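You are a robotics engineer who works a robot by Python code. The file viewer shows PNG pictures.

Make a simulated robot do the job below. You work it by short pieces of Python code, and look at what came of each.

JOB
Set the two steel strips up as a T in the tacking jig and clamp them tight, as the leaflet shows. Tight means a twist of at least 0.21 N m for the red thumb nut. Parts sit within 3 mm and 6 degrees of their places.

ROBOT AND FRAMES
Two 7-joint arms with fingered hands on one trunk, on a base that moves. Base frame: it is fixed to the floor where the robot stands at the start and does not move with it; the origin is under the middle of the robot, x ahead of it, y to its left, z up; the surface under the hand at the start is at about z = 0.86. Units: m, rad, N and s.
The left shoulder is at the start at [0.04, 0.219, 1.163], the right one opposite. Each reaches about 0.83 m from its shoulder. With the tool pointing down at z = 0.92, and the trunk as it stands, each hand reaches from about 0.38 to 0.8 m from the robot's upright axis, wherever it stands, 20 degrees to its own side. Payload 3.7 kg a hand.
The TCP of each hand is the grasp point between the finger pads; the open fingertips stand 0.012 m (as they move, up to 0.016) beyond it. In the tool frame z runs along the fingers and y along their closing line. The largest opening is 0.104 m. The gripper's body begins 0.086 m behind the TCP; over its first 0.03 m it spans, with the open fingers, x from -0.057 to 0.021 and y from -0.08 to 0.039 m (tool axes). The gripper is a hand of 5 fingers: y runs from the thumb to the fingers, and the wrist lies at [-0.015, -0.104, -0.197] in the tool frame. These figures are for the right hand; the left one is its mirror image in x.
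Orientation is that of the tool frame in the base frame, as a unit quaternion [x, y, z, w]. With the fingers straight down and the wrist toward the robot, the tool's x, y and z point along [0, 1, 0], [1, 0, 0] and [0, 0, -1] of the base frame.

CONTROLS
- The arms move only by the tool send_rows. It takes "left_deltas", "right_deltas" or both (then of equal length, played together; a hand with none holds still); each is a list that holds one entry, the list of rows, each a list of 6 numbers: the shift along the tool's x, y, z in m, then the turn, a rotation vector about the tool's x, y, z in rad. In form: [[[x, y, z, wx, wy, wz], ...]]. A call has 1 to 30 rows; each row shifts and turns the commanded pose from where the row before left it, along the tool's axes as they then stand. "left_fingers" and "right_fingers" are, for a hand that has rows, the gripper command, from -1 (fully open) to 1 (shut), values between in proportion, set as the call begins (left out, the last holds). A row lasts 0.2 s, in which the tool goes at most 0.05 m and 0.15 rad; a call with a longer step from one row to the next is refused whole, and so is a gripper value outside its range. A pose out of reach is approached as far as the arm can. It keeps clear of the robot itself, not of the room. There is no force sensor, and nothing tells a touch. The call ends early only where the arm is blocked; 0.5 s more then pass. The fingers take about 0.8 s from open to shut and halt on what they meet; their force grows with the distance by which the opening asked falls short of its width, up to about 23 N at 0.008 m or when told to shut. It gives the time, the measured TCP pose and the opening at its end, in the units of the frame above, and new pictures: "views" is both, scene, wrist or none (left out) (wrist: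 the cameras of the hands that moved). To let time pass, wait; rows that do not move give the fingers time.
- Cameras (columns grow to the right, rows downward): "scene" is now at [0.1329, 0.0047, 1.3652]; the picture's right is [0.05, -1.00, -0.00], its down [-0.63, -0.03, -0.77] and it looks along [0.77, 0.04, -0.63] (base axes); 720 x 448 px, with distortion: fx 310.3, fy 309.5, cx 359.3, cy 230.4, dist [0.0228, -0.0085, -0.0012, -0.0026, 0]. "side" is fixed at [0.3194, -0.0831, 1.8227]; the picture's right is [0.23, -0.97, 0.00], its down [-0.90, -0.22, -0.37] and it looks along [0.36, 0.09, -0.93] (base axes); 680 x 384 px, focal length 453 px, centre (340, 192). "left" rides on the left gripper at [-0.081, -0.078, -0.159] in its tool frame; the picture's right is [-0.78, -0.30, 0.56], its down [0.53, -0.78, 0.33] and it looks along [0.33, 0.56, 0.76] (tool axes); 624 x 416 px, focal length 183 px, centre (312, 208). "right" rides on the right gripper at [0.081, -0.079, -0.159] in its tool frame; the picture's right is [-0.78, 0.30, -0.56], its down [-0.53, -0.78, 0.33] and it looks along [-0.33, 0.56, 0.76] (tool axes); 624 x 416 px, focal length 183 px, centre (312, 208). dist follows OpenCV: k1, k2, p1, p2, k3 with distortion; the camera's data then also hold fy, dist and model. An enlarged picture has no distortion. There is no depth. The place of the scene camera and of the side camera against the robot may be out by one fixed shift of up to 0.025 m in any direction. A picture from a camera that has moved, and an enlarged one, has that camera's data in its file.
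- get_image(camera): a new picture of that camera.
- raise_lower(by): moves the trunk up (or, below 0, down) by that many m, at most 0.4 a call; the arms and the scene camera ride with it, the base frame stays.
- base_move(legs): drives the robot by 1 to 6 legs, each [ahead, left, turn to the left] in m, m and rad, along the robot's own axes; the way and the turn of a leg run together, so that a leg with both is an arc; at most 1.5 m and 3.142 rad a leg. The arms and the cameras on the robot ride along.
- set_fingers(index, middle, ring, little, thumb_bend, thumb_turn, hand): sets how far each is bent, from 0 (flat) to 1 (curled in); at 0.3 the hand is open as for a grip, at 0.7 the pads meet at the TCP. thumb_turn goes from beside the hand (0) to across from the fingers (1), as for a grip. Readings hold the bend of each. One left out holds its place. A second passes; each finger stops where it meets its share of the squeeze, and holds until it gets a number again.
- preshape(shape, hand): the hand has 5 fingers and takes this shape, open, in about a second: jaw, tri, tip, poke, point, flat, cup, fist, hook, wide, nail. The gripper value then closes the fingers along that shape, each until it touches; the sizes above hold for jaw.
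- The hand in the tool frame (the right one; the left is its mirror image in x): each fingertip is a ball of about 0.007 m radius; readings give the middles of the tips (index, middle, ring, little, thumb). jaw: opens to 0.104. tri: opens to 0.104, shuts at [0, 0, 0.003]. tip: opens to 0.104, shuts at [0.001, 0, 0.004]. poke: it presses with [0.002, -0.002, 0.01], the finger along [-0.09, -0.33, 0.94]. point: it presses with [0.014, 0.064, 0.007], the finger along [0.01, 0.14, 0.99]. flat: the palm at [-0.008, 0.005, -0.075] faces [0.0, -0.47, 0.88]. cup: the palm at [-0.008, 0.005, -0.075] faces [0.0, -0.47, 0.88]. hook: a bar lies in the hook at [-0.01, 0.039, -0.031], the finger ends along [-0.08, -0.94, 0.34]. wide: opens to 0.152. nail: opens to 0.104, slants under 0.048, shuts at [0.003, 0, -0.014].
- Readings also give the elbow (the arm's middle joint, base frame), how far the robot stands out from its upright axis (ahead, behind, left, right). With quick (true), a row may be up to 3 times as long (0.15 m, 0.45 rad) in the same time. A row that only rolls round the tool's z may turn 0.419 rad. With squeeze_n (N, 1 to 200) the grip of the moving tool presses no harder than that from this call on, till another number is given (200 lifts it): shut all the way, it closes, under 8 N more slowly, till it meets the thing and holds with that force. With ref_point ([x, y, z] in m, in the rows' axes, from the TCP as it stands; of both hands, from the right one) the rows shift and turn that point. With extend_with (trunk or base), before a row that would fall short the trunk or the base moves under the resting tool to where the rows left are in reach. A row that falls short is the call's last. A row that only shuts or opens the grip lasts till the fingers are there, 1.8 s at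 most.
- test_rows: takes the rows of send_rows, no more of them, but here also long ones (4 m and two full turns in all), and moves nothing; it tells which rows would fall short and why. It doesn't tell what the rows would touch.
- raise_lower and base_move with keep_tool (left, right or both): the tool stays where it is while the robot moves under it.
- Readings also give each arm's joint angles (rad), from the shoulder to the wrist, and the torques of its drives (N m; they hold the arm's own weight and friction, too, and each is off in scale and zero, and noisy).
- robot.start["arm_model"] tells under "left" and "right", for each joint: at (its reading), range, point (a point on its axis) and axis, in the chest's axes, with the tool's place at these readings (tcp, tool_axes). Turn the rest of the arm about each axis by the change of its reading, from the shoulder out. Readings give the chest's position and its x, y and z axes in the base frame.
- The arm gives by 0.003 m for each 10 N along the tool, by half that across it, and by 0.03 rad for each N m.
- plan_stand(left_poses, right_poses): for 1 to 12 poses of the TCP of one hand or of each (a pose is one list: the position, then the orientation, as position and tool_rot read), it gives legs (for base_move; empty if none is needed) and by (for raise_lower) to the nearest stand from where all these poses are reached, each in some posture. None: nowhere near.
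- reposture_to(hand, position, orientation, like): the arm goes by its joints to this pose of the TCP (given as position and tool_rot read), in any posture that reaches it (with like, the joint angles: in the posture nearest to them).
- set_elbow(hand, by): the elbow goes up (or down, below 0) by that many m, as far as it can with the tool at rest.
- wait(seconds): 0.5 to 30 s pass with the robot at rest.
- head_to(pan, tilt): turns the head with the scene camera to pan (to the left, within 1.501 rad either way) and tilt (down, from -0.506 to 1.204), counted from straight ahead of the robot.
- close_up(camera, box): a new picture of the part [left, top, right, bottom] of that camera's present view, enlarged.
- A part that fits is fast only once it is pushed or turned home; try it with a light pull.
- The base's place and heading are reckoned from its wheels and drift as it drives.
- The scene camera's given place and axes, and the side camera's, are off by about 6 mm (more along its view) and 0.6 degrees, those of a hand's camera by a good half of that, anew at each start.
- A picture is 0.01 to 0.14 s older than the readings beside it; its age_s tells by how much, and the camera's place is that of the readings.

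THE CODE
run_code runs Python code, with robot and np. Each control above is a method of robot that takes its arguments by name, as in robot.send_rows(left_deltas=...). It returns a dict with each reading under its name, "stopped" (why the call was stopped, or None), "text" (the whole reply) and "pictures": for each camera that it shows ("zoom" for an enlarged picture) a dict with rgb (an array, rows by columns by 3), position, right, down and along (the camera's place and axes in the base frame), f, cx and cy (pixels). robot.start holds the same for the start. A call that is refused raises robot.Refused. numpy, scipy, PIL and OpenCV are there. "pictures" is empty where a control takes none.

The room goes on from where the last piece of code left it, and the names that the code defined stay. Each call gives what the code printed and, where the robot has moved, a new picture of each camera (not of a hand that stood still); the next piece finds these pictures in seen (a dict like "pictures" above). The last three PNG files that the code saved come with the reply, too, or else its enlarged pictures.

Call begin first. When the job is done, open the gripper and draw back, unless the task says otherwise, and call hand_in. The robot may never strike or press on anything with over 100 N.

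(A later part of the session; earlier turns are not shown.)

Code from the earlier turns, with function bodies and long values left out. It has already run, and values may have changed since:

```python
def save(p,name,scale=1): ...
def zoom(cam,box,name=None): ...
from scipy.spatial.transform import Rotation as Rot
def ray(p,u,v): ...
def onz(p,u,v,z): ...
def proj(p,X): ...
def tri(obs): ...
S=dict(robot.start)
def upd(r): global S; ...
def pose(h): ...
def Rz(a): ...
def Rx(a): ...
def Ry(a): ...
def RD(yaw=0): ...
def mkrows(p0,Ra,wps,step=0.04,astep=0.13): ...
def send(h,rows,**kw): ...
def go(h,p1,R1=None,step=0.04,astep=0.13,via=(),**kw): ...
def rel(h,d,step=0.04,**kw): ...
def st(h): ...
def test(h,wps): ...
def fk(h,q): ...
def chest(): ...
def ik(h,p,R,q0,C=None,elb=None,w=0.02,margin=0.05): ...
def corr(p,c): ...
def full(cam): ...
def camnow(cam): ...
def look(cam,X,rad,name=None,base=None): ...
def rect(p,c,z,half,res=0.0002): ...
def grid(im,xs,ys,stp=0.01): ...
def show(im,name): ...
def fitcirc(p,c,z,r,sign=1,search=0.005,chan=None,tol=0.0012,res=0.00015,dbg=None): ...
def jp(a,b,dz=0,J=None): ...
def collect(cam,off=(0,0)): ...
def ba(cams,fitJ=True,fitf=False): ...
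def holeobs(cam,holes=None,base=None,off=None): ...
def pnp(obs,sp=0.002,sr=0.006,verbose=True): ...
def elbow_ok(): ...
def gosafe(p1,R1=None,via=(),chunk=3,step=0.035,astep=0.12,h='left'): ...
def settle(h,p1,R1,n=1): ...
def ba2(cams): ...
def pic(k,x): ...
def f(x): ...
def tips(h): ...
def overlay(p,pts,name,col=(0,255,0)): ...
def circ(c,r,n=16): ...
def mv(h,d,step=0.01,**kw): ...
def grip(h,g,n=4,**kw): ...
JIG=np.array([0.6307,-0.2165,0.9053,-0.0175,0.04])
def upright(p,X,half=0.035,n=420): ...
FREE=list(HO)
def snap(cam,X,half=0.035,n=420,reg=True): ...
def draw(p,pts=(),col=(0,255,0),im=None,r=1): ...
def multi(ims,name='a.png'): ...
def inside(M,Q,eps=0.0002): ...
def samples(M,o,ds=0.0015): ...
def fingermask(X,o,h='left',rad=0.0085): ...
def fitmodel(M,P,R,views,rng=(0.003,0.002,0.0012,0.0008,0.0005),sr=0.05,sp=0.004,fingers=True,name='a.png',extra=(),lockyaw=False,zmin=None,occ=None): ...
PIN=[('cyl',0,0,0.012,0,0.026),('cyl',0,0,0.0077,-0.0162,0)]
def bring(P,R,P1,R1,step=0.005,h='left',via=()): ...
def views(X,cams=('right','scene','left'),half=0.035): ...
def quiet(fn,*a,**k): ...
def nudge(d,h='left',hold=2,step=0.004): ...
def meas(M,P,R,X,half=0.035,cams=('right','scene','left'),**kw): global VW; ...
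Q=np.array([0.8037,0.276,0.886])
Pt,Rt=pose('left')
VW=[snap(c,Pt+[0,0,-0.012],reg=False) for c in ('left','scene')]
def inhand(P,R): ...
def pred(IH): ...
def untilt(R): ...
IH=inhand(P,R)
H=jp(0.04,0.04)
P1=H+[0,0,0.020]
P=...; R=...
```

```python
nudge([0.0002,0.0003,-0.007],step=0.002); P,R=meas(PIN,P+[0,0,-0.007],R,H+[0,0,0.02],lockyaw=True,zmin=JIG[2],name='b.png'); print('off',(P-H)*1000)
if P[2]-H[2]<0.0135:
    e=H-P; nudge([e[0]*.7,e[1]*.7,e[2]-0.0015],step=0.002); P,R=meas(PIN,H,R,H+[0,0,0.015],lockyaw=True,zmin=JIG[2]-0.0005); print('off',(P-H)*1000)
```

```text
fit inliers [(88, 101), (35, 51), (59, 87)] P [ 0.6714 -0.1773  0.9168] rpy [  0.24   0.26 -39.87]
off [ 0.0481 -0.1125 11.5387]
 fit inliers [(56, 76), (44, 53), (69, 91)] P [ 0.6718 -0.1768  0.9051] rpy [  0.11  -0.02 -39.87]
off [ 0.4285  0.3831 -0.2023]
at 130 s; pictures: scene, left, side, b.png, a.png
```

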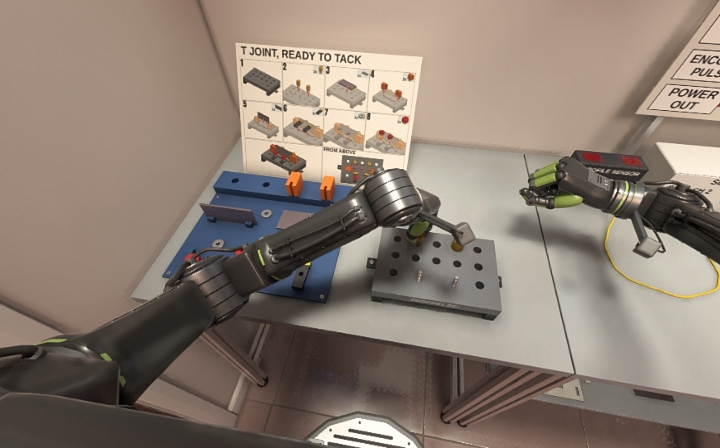

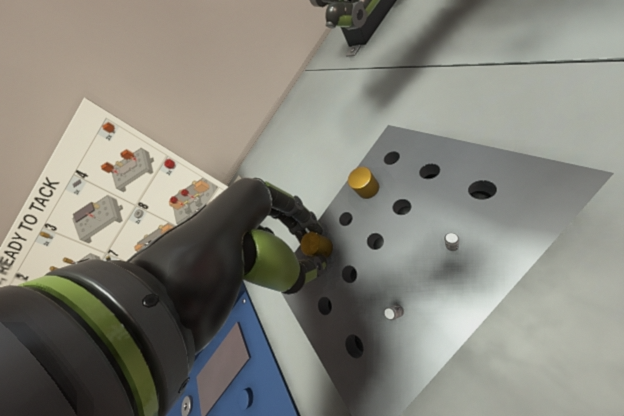

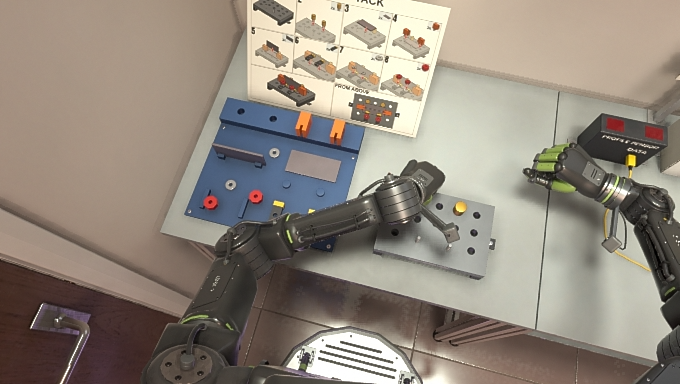

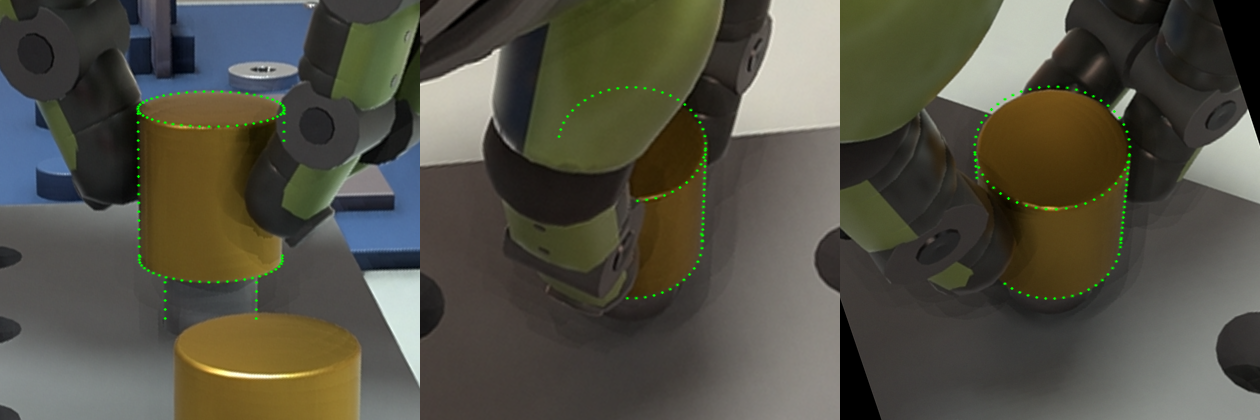

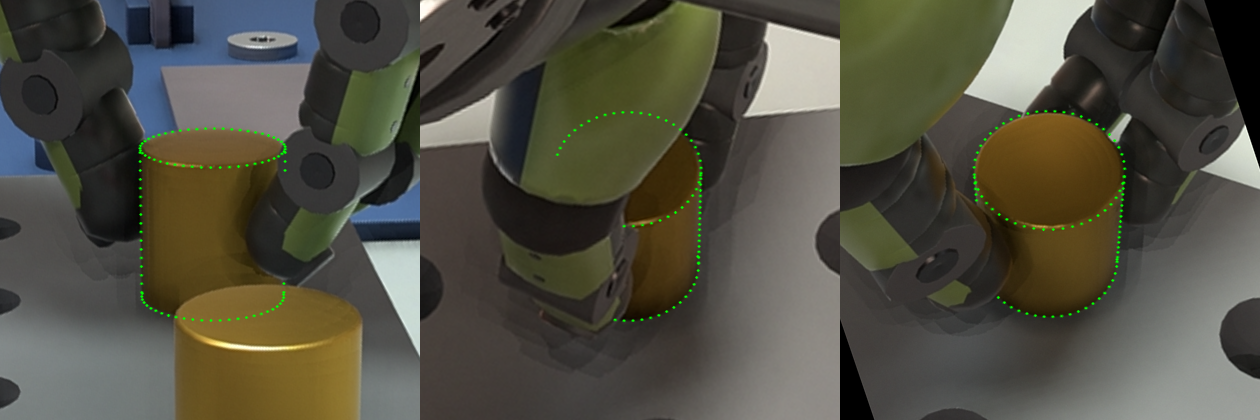

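```python
grip('left',0.15,4); mv('left',[0,0,0.05],step=0.015); FREE.remove((1,1))
go('left',[0.64,-0.2,0.985],RD(0)); upd(robot.preshape(shape='nail',hand='left')); st('left')
def toolgrid(p,im=None):
    Pt,Rt=pose('left'); im=draw(p,[Pt+Rt@[0,y,z] for y in np.arange(-0.05,0.051,0.01) for z in np.arange(-0.02,0.021,0.01)],(0,255,255),im)
    return draw(p,tips('left')[[0,4]],(255,0,0),im,2)
ims=[]
for g in (-0.3,-0.05,0.08,0.35,0.55):
    grip('left',g,4,squeeze_n=12); print(g,S['left_grip_width'],S['left_fingertips'][0],S['left_fingertips'][4],S['left_bend'])
    p=quiet(snap,'right',pose('left')[0]+[0,0,0.01],0.05,600); ims.append(toolgrid(p)[150:450])
show(np.vstack([np.hstack(ims[:2]),np.hstack(ims[2:4]),np.hstack([ims[4],ims[4]*0])]),'a.png')
```

```text
left p [ 0.6412 -0.2017  0.9859] rpy [ 0.08 -0.24 -0.16] w 0.0981 q [ 0.98  0.04 -1.14  1.82  0.33 -1.9   1.23] elb [0.5013, 0.0814, 1.0611] t 135.0
-0.3 0.0684 [0.0003, 0.0408, 0.0016] [0.0023, -0.0416, 0.0009] [0.45, 0.93, 0.95, 0.96, 0.42, 1.0]
-0.05 0.0541 [-0.0001, 0.0333, -0.0088] [0.0004, -0.0353, -0.0106] [0.54, 0.93, 0.96, 0.96, 0.38, 1.0]
0.08 0.0485 [-0.0005, 0.0312, -0.0134] [-0.0013, -0.0312, -0.014] [0.6, 0.93, 0.95, 0.96, 0.38, 1.0]
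0.35 0.034 [-0.0018, 0.0237, -0.0133] [-0.0012, -0.0247, -0.0152] [0.68, 0.93, 0.95, 0.96, 0.49, 1.0]
0.55 0.0229 [-0.003, 0.0189, -0.0135] [-0.0022, -0.0198, -0.0153] [0.71, 0.93, 0.95, 0.96, 0.5, 1.0]
at 144 s; pictures: scene, left, side, a.png
```

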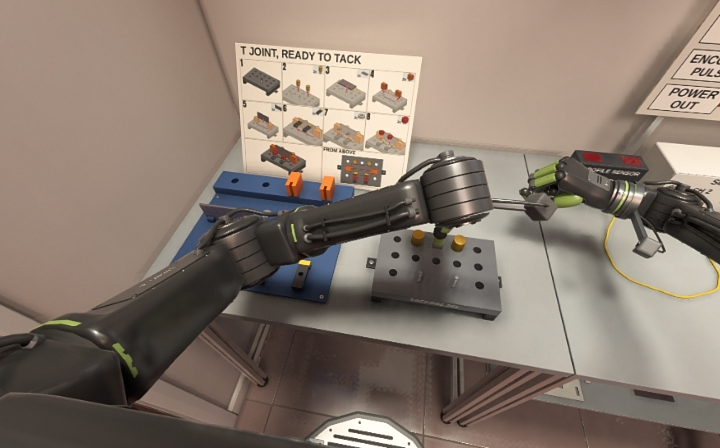

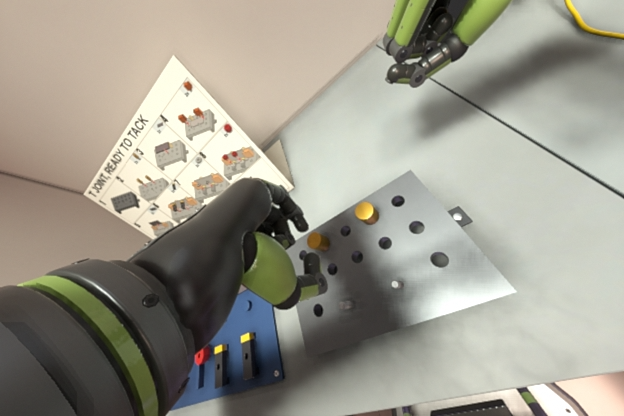

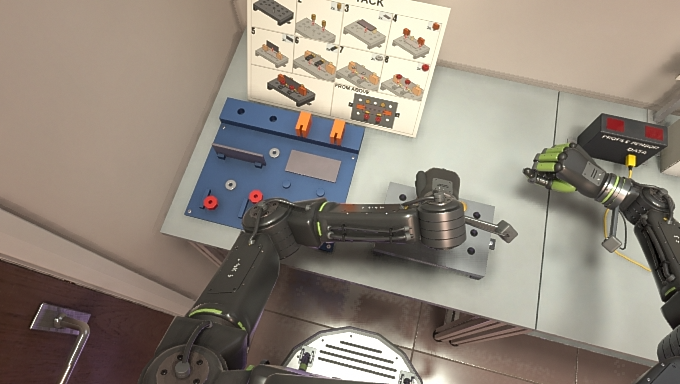

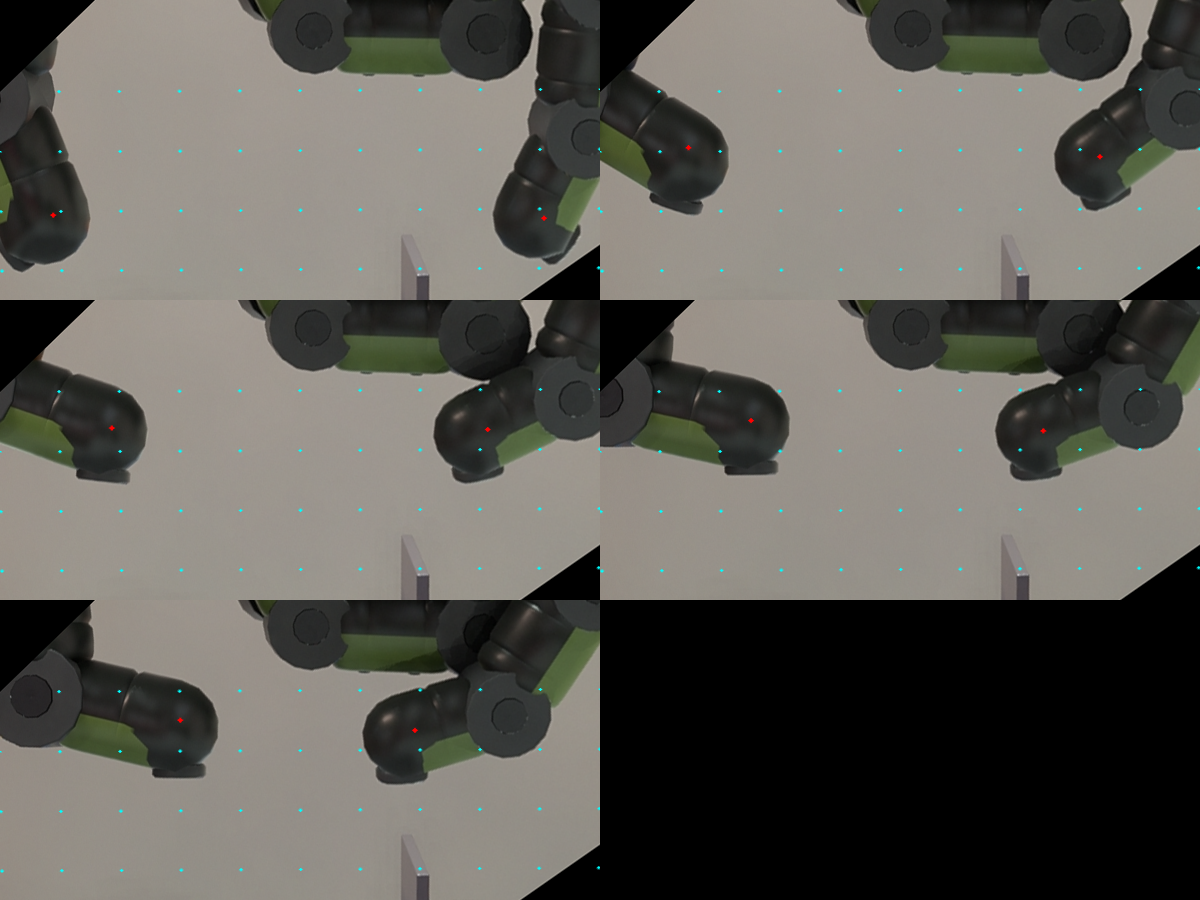

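```python
def tuck(z=0.995):
    dz=z-S['left_elbow'][2]
    if dz<-0.012: upd(robot.set_elbow(hand='left',by=float(dz)))
grip('left',-0.15,3)
gosafe([0.70,-0.03,0.99],RD(-1),chunk=4); tuck(1.0); st('left')
gosafe([0.7135,0.076,0.905],RD(-1.1),via=[([0.7135,0.076,0.97],RD(-1.1))],chunk=3); nudge([0,0,0]); st('left'); print(S['left_fingertips'])
FLAT=[('box',-0.0275,0.0275,-0.06,0.06,0,0.004)]
Q=np.array([0.7153,0.076,0.866]); VW=[snap(c,Q,0.075,600,reg=False) for c in ('left','scene')]
P,R=fitmodel(FLAT,Q,Rz(-1.1),VW,sr=0.01)
```

```text
left p [ 0.6963 -0.0269  0.9891] rpy [-0.17  0.32 -1.13] w 0.0596 q [ 0.68  0.28 -0.57  1.96  0.28 -1.82  0.64] elb [0.4376, 0.1639, 1.0041] t 148.3
left p [0.7159 0.0761 0.9036] rpy [-0.08 -0.24 -0.97] w 0.0596 q [ 0.46  0.48 -0.42  1.85  0.36 -1.46  0.48] elb [0.371, 0.2238, 0.9879] t 151.1
[[0.0006, 0.0379, -0.0043], [0.0085, -0.0033, -0.0468], [0.025, -0.0073, -0.0548], [0.0364, -0.008, -0.0609], [-0.0006, -0.038, -0.0058]]
 fit inliers [(32, 53), (27, 35)] P [0.7203 0.0749 0.8637] rpy [-0.56  1.39 -0.46]
at 151 s; pictures: scene, left, side, a.png
```

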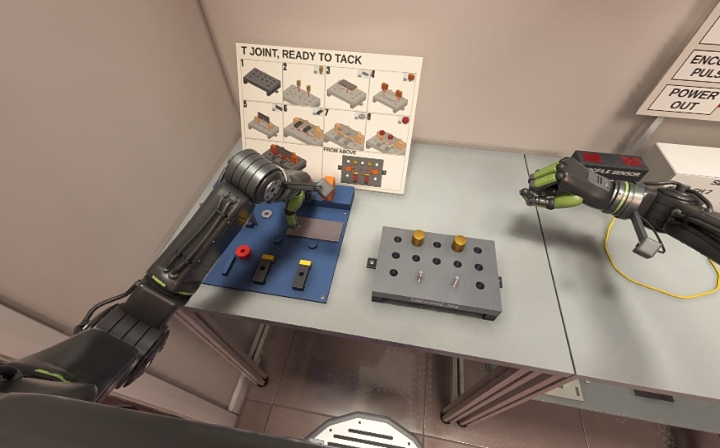

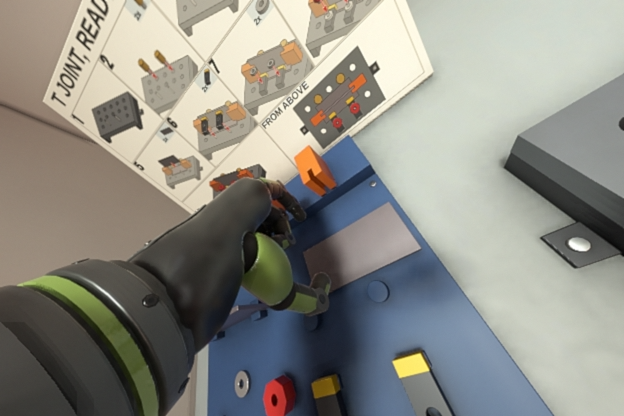

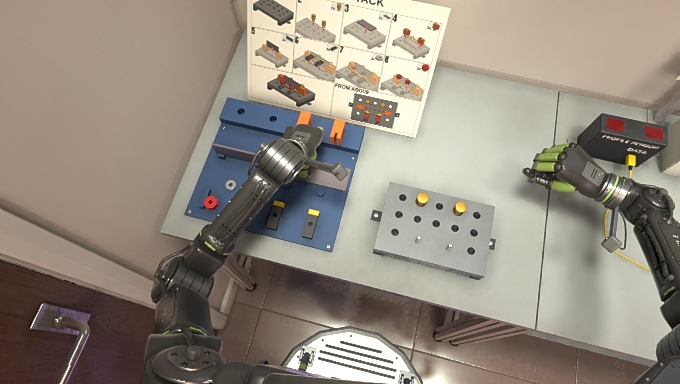

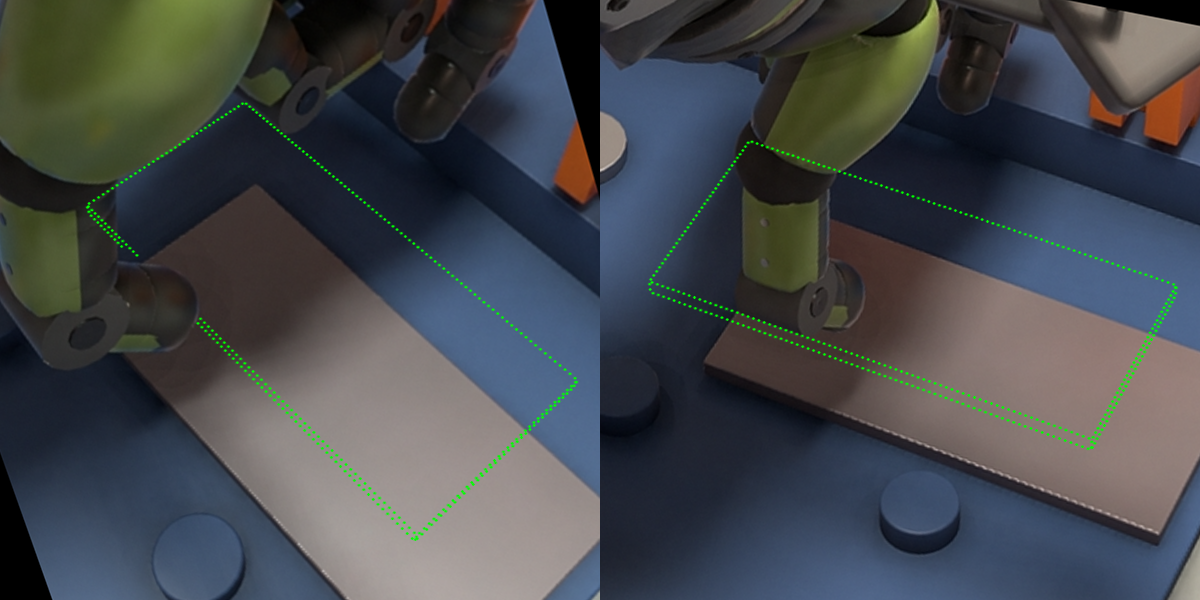

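```python
print('old views',onz(VW[0],255,185,0.87),onz(VW[1],106,362,0.87),onz(VW[1],558,532,0.87))
mv('left',[0,0,0.06],step=0.02); gosafe([0.68,-0.10,1.0],RD(-10),chunk=4); upd(robot.wait(seconds=1))
p=look('side',[0.67,0.13,0.87],0.17); im,xs,ys=rect(p,[0.69,0.14],0.87,(0.16,0.18),0.0005); show(grid(im,xs,ys,0.02),'a.png')
p=look('left',[0.69,0.06,0.87],0.1,'b.png')
```

```text
old views [0.7291 0.1082 0.87  ] [0.6744 0.1093 0.87  ] [ 0.6728 -0.0095  0.87  ]
at 155 s; pictures: scene, left, side, a.png, b.png
```

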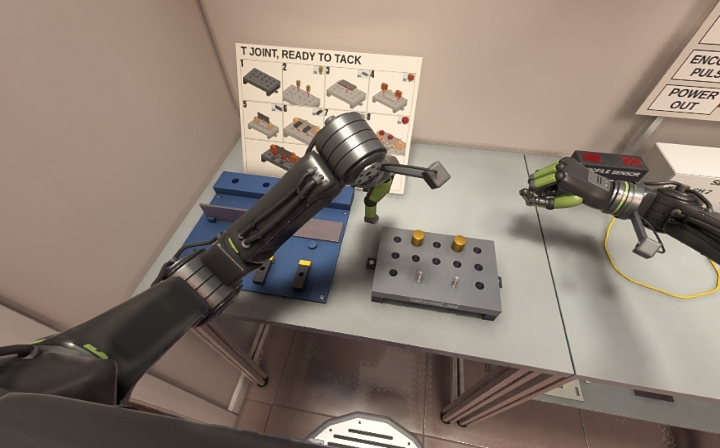

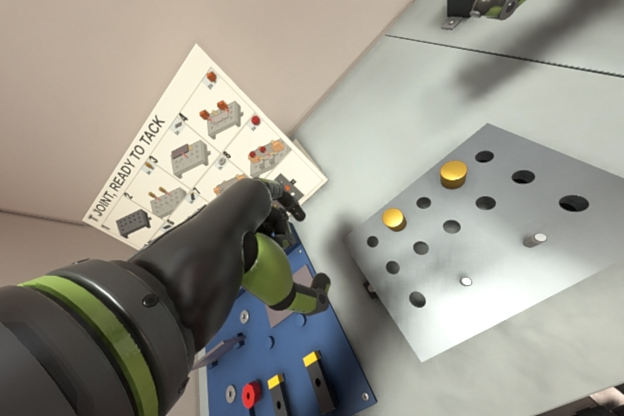

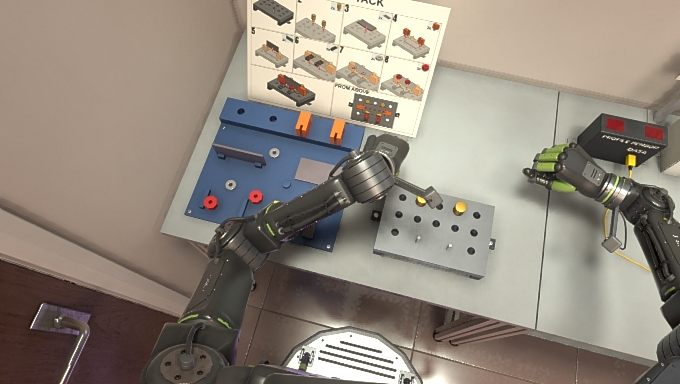

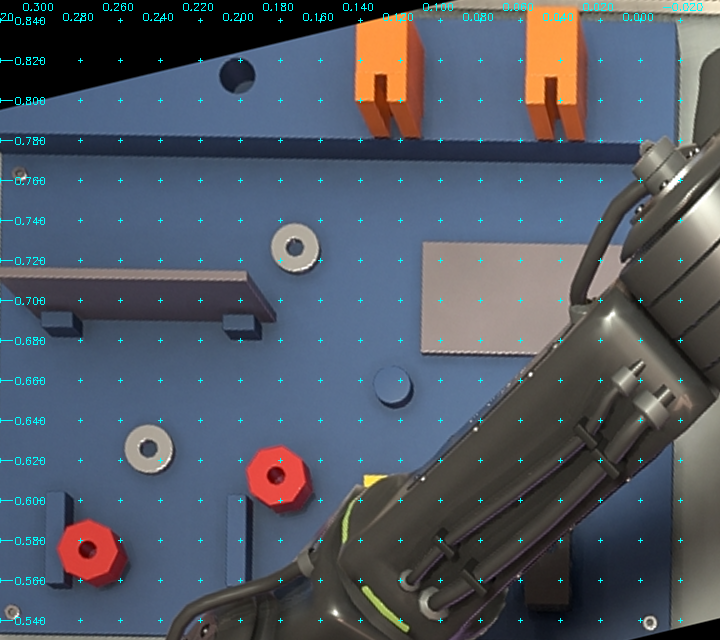

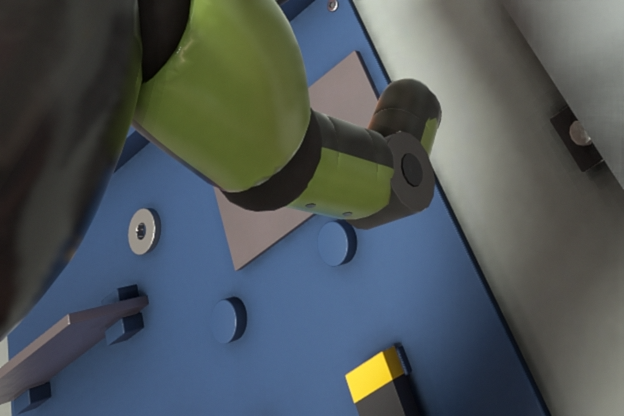

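```python
gosafe([0.701,0.072,0.895],RD(-1.0),via=[([0.70,0.072,0.97],RD(-1.0))],chunk=3); nudge([0,0,0]); st('left')
Q=np.array([0.701,0.0495,0.866]); VW=[snap(c,Q,0.075,600,reg=False) for c in ('left','scene')]
P,R=fitmodel(FLAT,Q,Rz(-0.8),VW,sr=0.005,extra=tips('left')[[0,4]]); print(tips('left'))
```

```text
left p [0.6996 0.0683 0.8963] rpy [-0.24  0.08 -0.89] w 0.0596 q [ 0.46  0.56 -0.51  1.9   0.39 -1.43  0.6 ] elb [0.3684, 0.2447, 0.9954] t 159.3
 fit inliers [(277, 308), (225, 273)] P [0.6997 0.048  0.8677] rpy [-0.53 -0.63 -1.33]
[[0.7375 0.0683 0.9005]
 [0.6965 0.077  0.9431]
 [0.6928 0.0936 0.951 ]
 [0.6923 0.1051 0.9571]
 [0.6616 0.0683 0.9022]]
at 159 s; pictures: scene, left, side, a.png
```

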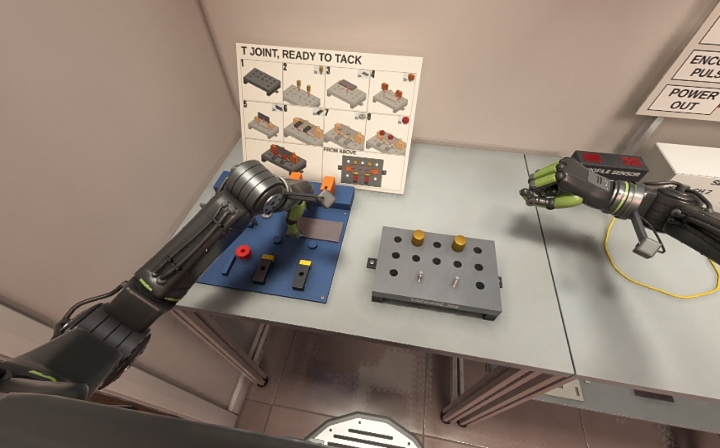

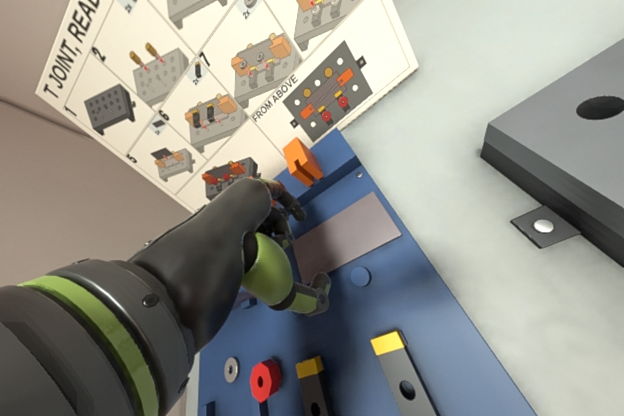

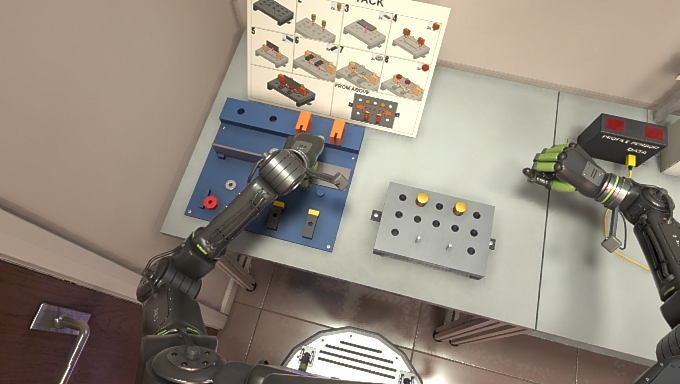

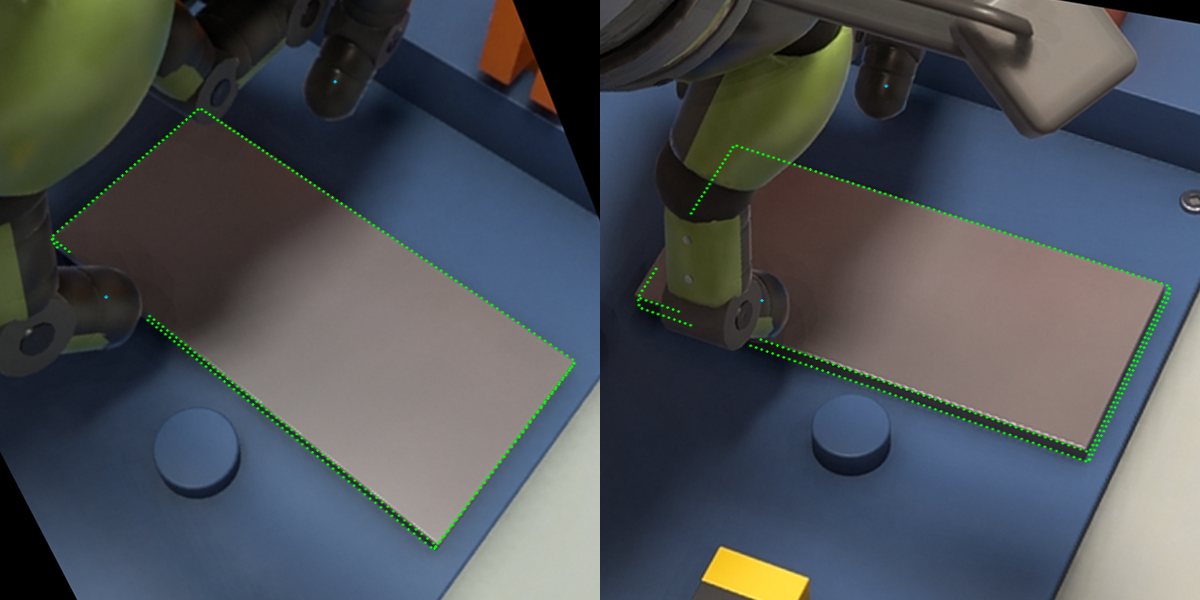

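```python
tuck(0.975)
go('left',[0.700,0.072,0.874],RD(-1.0),step=0.008); nudge([0,0,0]); st('left')
def rep(): 
    t=tips('left'); print(' tcp',pose('left')[0],'w',S['left_grip_width'],'idx',t[0],'thb',t[4],'tq',np.round(S['left_joint torques'],1))
rep()
for i in range(3): nudge([0,0,-0.002]); rep()
VW=[snap(c,pose('left')[0],0.05,420,reg=False) for c in ('left','scene','right')]; multi([draw(p,tips('left')[[0,4]]) for p in VW])
```

```text
left p [0.7011 0.0737 0.8742] rpy [ 0.16  0.33 -0.97] w 0.0596 q [ 0.39  0.5  -0.44  1.86  0.33 -1.4   0.51] elb [0.3548, 0.2281, 0.979] t 161.8
 tcp [0.7011 0.0737 0.8742] w 0.0596 idx [0.739  0.0736 0.8783] thb [0.6631 0.0737 0.8802] tq [ 9.2  3.3  4.2  5.  -0.2  0.6  0. ]
 tcp [0.7014 0.0731 0.8729] w 0.0596 idx [0.7393 0.073  0.877 ] thb [0.6634 0.0731 0.8789] tq [ 8.8  3.   4.3  4.9 -0.2  0.6  0. ]
 tcp [0.701  0.0727 0.8709] w 0.0596 idx [0.7389 0.0726 0.875 ] thb [0.663  0.0727 0.8769] tq [ 8.9  2.7  4.4  5.1 -0.2  0.6  0. ]
 tcp [0.7011 0.0731 0.8694] w 0.0596 idx [0.739  0.073  0.8735] thb [0.6631 0.0731 0.8754] tq [ 8.7  2.5  3.7  4.2 -0.1  0.4  0. ]
at 164 s; pictures: scene, left, side, a.png
```

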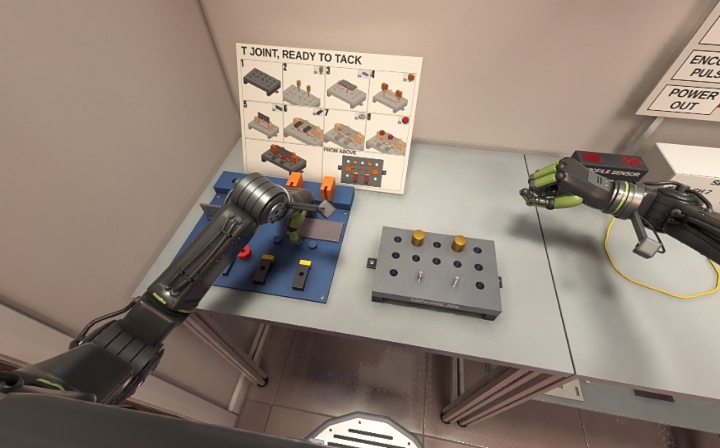

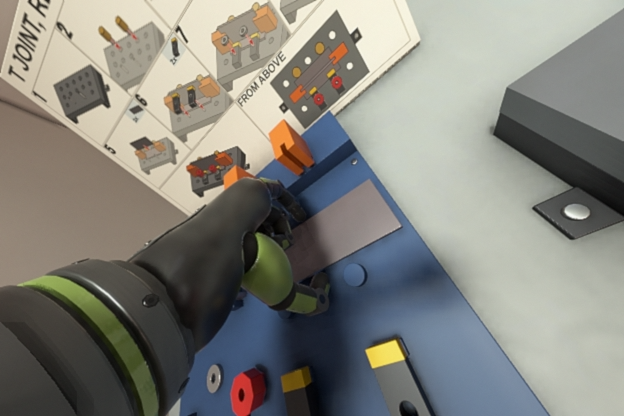

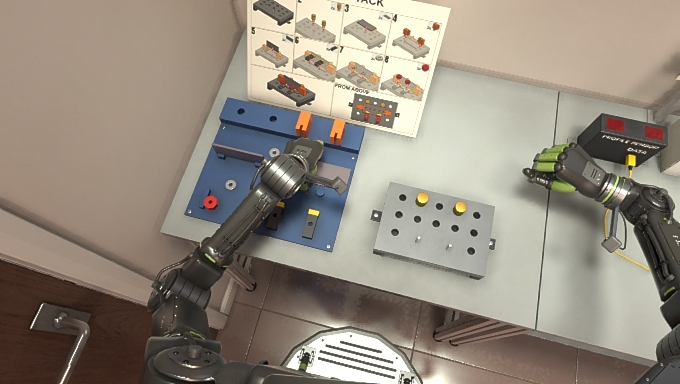

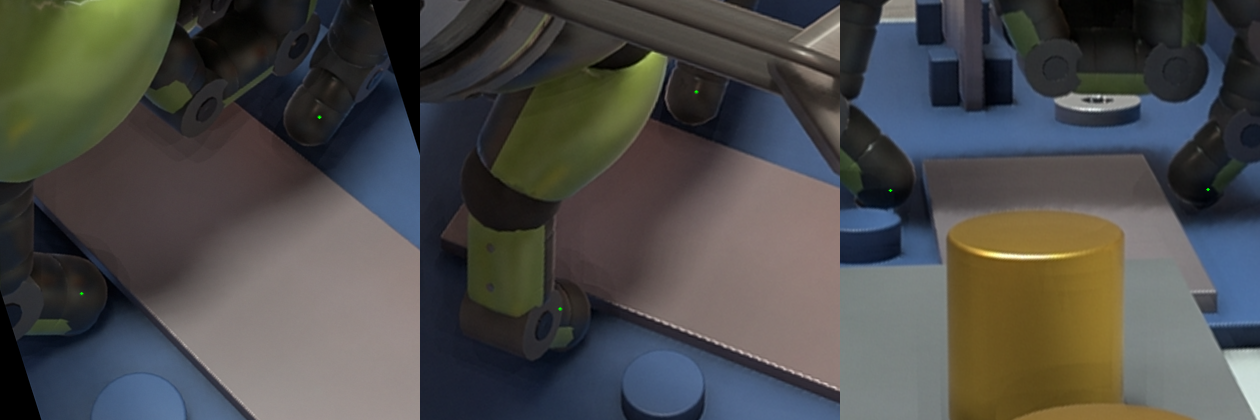

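```python
def closefollow(g,dz,n=2,**kw):
    p,R=pose('left'); return send('left',[[float(v) for v in np.r_[R.T@[0,0,-dz/n],0,0,0]]]*n+[[0.]*6]*2,fingers=g,**kw)
closefollow(-0.05,0.0045); rep()
closefollow(0.06,0.0035); rep()
VW=[snap(c,pose('left')[0]+[0,0,0.008],0.05,420,reg=False) for c in ('left','scene','right')]; multi([draw(p,tips('left')[[0,4]]) for p in VW],'b.png')
grip('left',1.0,4,squeeze_n=8); rep()
VW=[snap(c,pose('left')[0]+[0,0,0.008],0.05,420,reg=False) for c in ('left','scene','right')]; multi([draw(p,tips('left')[[0,4]]) for p in VW])
```

```text
tcp [0.7016 0.073  0.8665] w 0.0562 idx [0.734  0.0732 0.8727] thb [0.6707 0.0732 0.8745] tq [ 6.3  2.9  2.9  3.3  0.   0.  -0. ]
 tcp [0.7014 0.0734 0.8645] w 0.0537 idx [0.733  0.0733 0.8745] thb [0.6687 0.0746 0.8751] tq [ 6.1  3.4  3.3  3.  -0.3  0.  -0. ]
 tcp [0.7014 0.0734 0.8644] w 0.0537 idx [0.733  0.0733 0.8744] thb [0.6695 0.0739 0.8757] tq [ 6.4  3.7  3.4  3.1 -0.2 -0.1 -0. ]
at 167 s; pictures: scene, left, side, b.png, a.png
```

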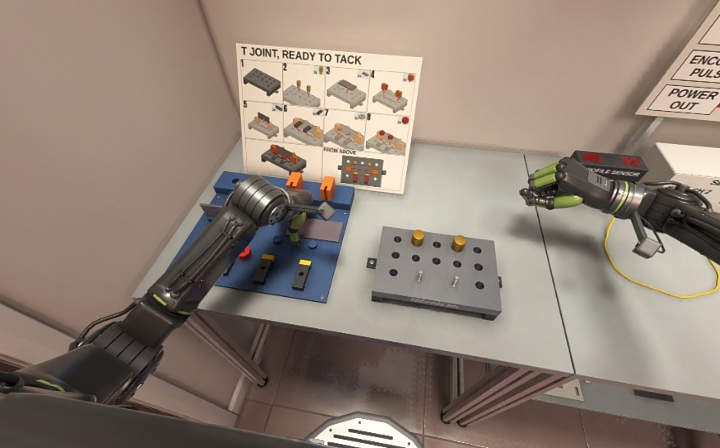

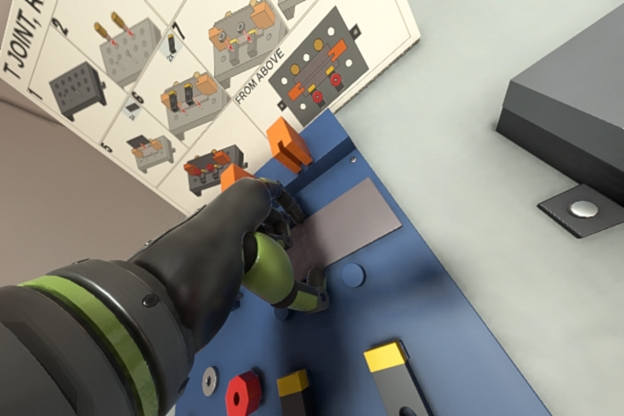

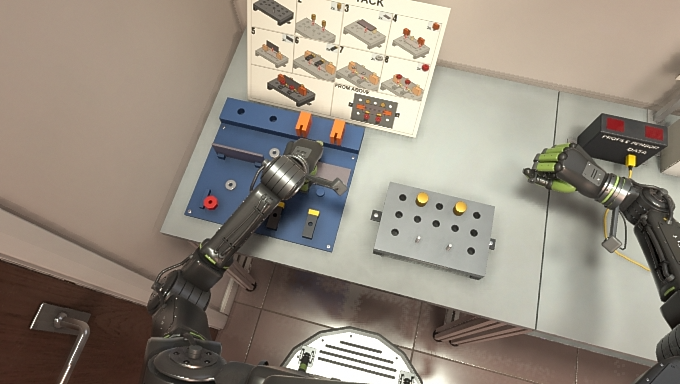

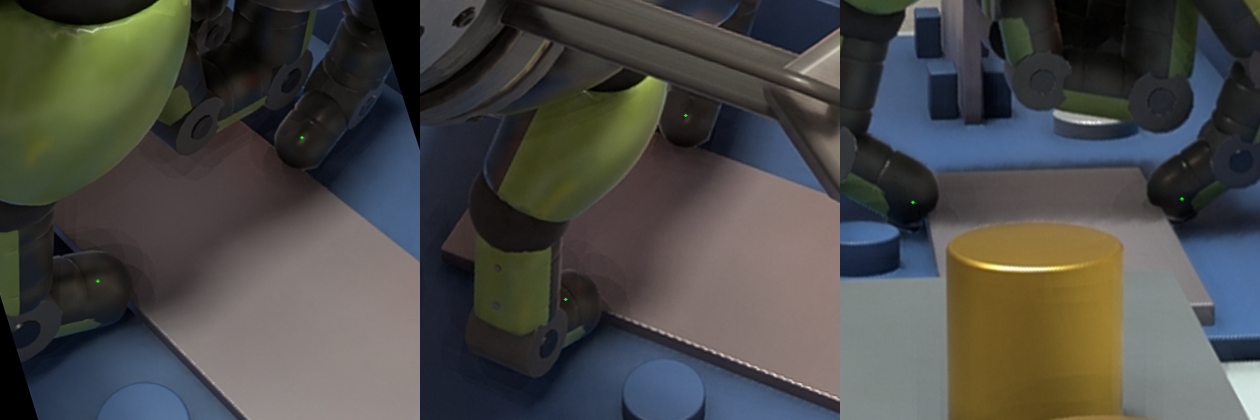

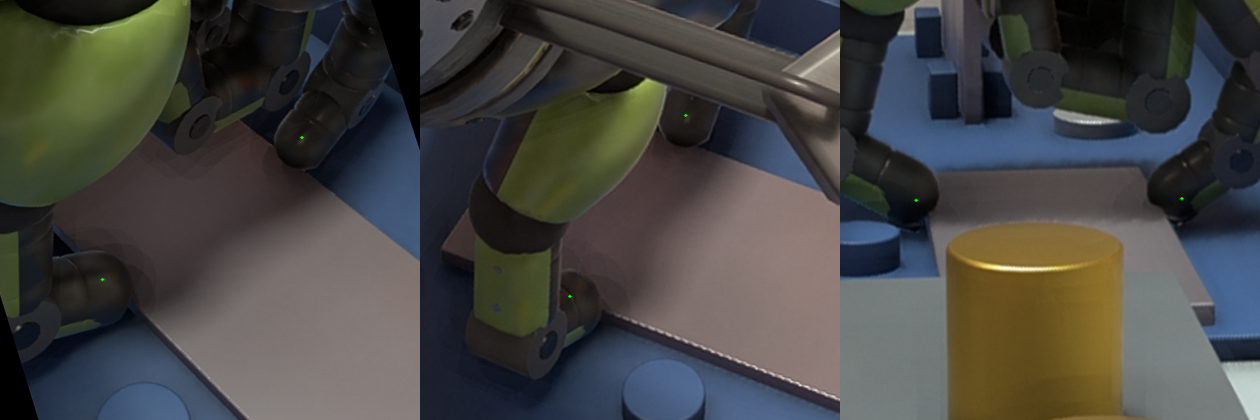

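```python
nudge([0,0,0.0045]); rep()
nudge([0.008,0.005,0],step=0.003,hold=0); nudge([0.001,0.027,0],step=0.003); rep()
Q=np.array([0.709,0.080,0.867]); VW=[snap(c,Q,0.075,420,reg=False) for c in ('left','scene','right')]
P,R=fitmodel(FLAT,Q,Rz(-1),VW[:2],sr=0.01,extra=tips('left')[[0,4]],rng=(0.005,0.003,0.002,0.001,0.0007)); show(VW[2]['rgb'],'b.png')
```

```text
tcp [0.7015 0.0745 0.8658] w 0.0533 idx [0.7325 0.0737 0.8752] thb [0.6697 0.075  0.8772] tq [ 7.9  3.8  4.1  4.5 -0.3  0.3  0. ]
 tcp [0.7096 0.1058 0.8668] w 0.053 idx [0.7403 0.104  0.8767] thb [0.6776 0.1053 0.8779] tq [ 8.   5.3  4.6  4.  -0.5  0.2 -0. ]
 fit inliers [(207, 260), (248, 276)] P [0.707  0.0799 0.8668] rpy [ 0.02 -0.97 -1.94]
at 172 s; pictures: scene, left, side, a.png, b.png
```

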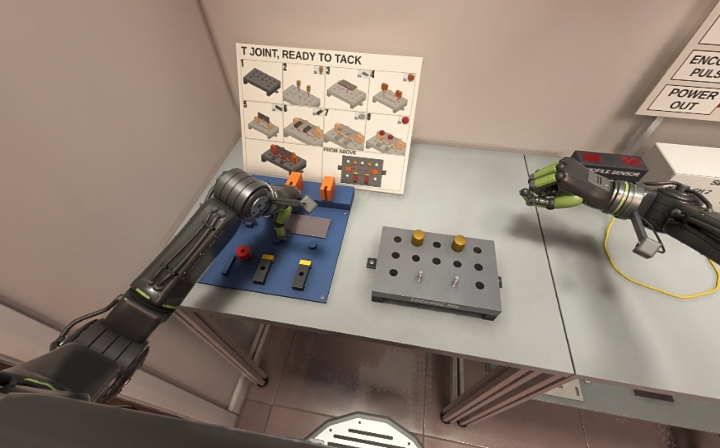

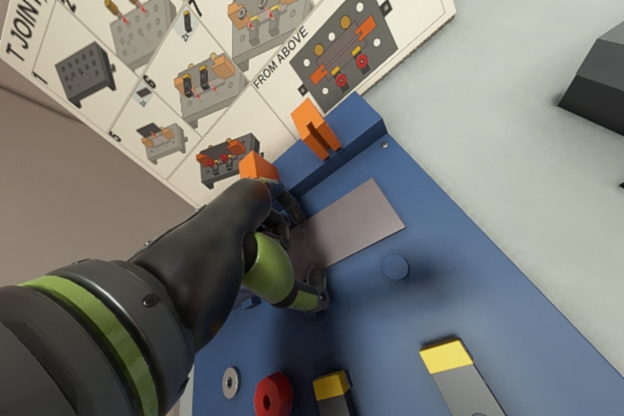

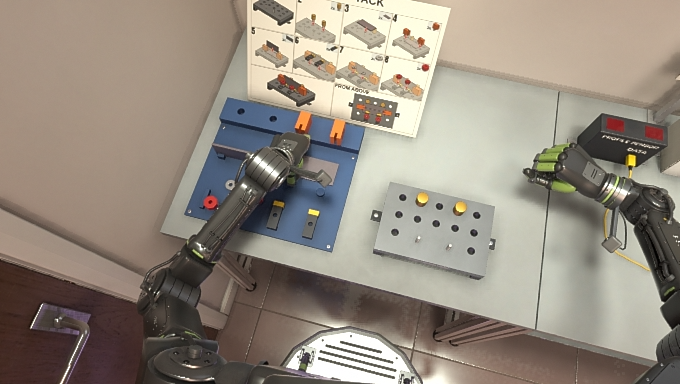

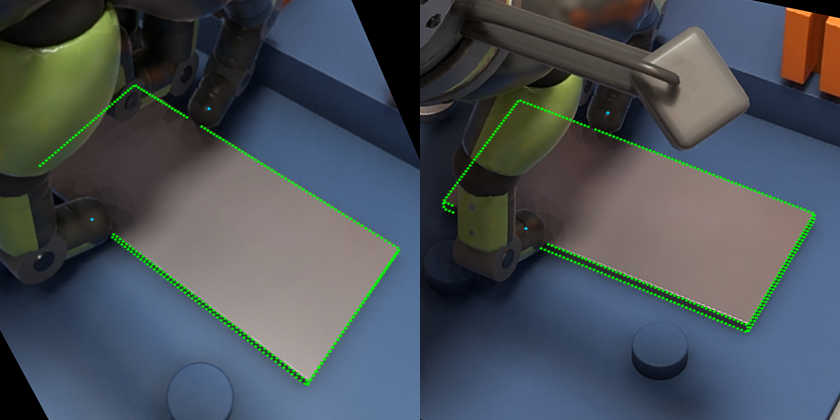

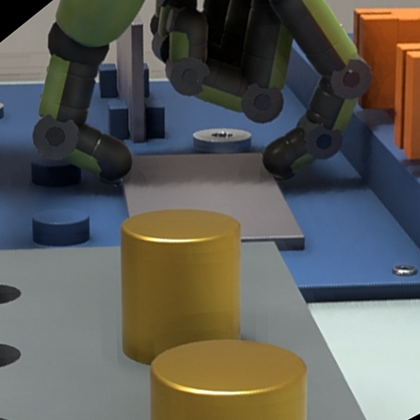

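```python
closefollow(-0.15,-0.007,n=2); nudge([0,0,0.012],step=0.006); rep()
go('left',[0.708,0.080,0.884],RD(-1.7),step=0.01); nudge([0,0,0]); rep()
Q=np.array([0.707,0.080,0.867]); VW=[snap(c,Q,0.075,600,reg=False) for c in ('left','scene')]
P,R=fitmodel(FLAT,Q,Rz(-1.9),VW[:2],sr=0.005,extra=tips('left')[[0,4]])
```

```text
tcp [0.7093 0.1074 0.8841] w 0.0601 idx [0.7467 0.1066 0.8887] thb [0.6713 0.1075 0.8898] tq [ 9.8  3.7  4.6  4.8 -0.2  0.7  0.1]
 tcp [0.7087 0.0776 0.8844] w 0.0601 idx [0.7461 0.0766 0.8893] thb [0.6707 0.0781 0.8898] tq [ 9.2  3.6  4.3  4.9 -0.2  0.6  0. ]
 fit inliers [(144, 206), (279, 286)] P [0.7067 0.0802 0.8676] rpy [-0.21 -0.72 -2.1 ]
at 176 s; pictures: scene, left, side, a.png
```

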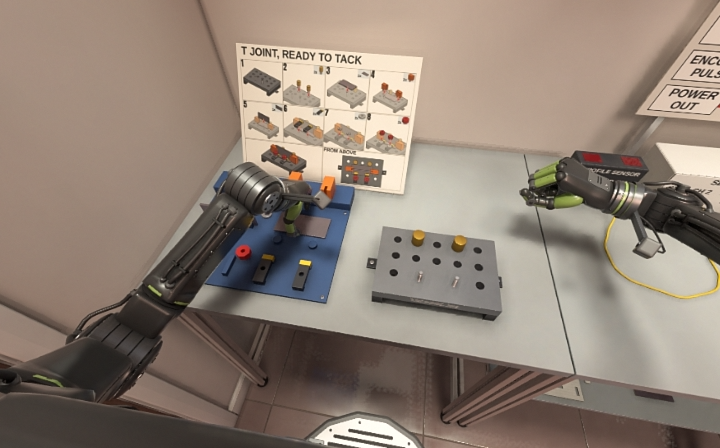

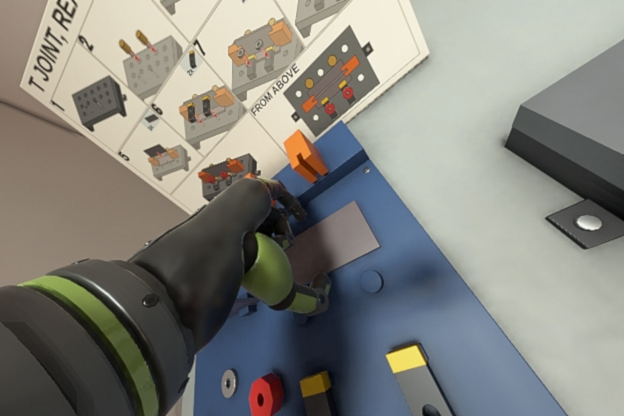

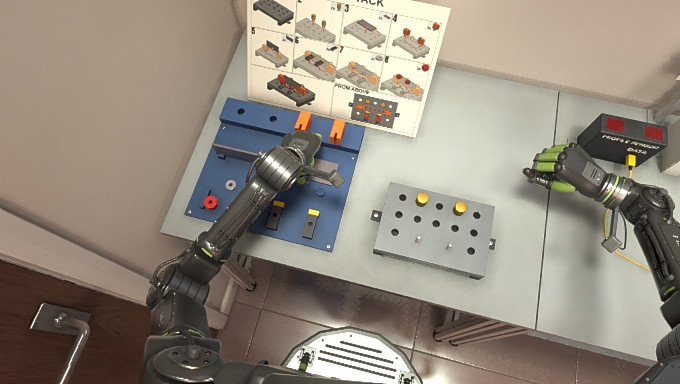

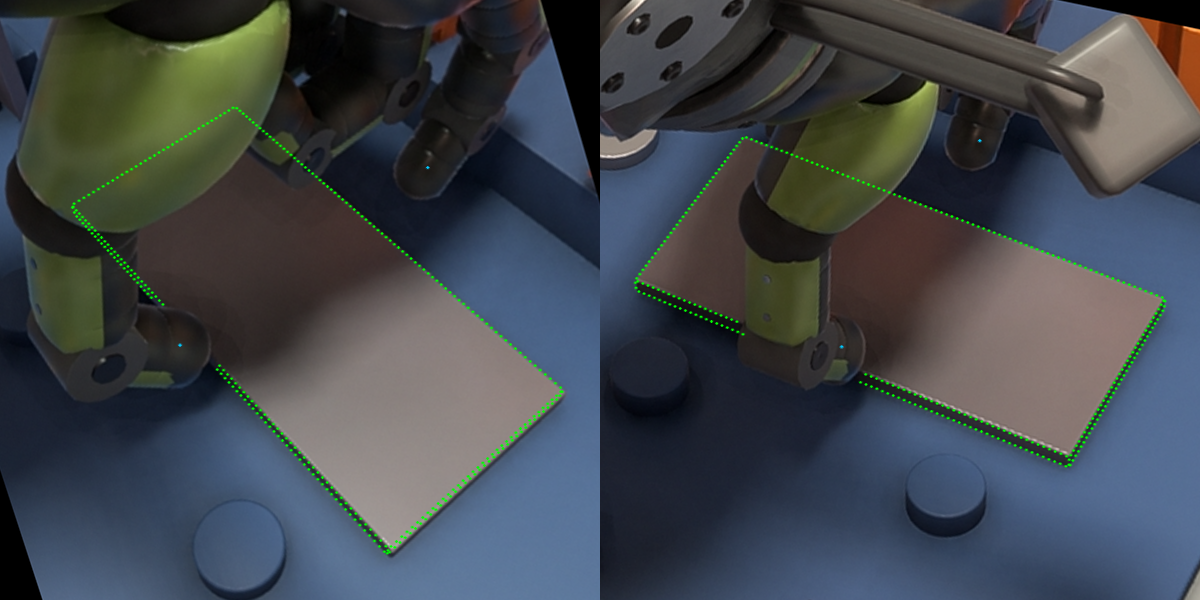

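```python
nudge([-0.001,0.0022,-0.010],step=0.005); rep()
nudge([0,0,0.8690-pose('left')[0][2]],step=0.003); rep()
closefollow(-0.05,0.0045); closefollow(0.06,0.003); rep()
grip('left',1.0,4,squeeze_n=14); rep()
nudge([0,0,0.013],step=0.003); rep()
Q=np.array([0.707,0.080,0.875]); VW=[snap(c,Q,0.075,420,reg=False) for c in ('left','scene','right')]
P,R=fitmodel(FLAT,Q,Rz(-1.9),VW,sr=0.05,extra=tips('left')[[0,4]],rng=(0.005,0.003,0.002,0.001,0.0007))
```

```text
tcp [0.7079 0.0804 0.8744] w 0.0601 idx [0.7453 0.0794 0.8793] thb [0.6699 0.0809 0.8798] tq [ 9.2  3.6  4.3  5.  -0.2  0.6  0.1]
 tcp [0.7063 0.0806 0.8703] w 0.0601 idx [0.7437 0.0797 0.8752] thb [0.6691 0.0838 0.8765] tq [ 9.   2.5  3.9  4.4 -0.1  0.6  0. ]
 tcp [0.7078 0.0797 0.8662] w 0.0548 idx [0.7386 0.0784 0.8751] thb [0.6735 0.0805 0.8757] tq [ 7.3  3.1  3.5  3.5 -0.3  0.6  0. ]
 tcp [0.7078 0.0806 0.8652] w 0.0542 idx [0.7386 0.0793 0.8742] thb [0.6735 0.0814 0.8746] tq [ 8.   3.1  3.7  3.9 -0.2  0.6  0. ]
 tcp [0.7071 0.0819 0.8761] w 0.0269 idx [0.7239 0.0781 0.8896] thb [0.683  0.0808 0.8909] tq [ 8.9  3.8  4.4  5.1 -0.2  0.6  0. ]
 fit inliers [(137, 172), (135, 207), (157, 264)] P [0.7042 0.0786 0.8719] rpy [-1.31 -0.29 -3.28]
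at 183 s; pictures: scene, left, side, a.png
```

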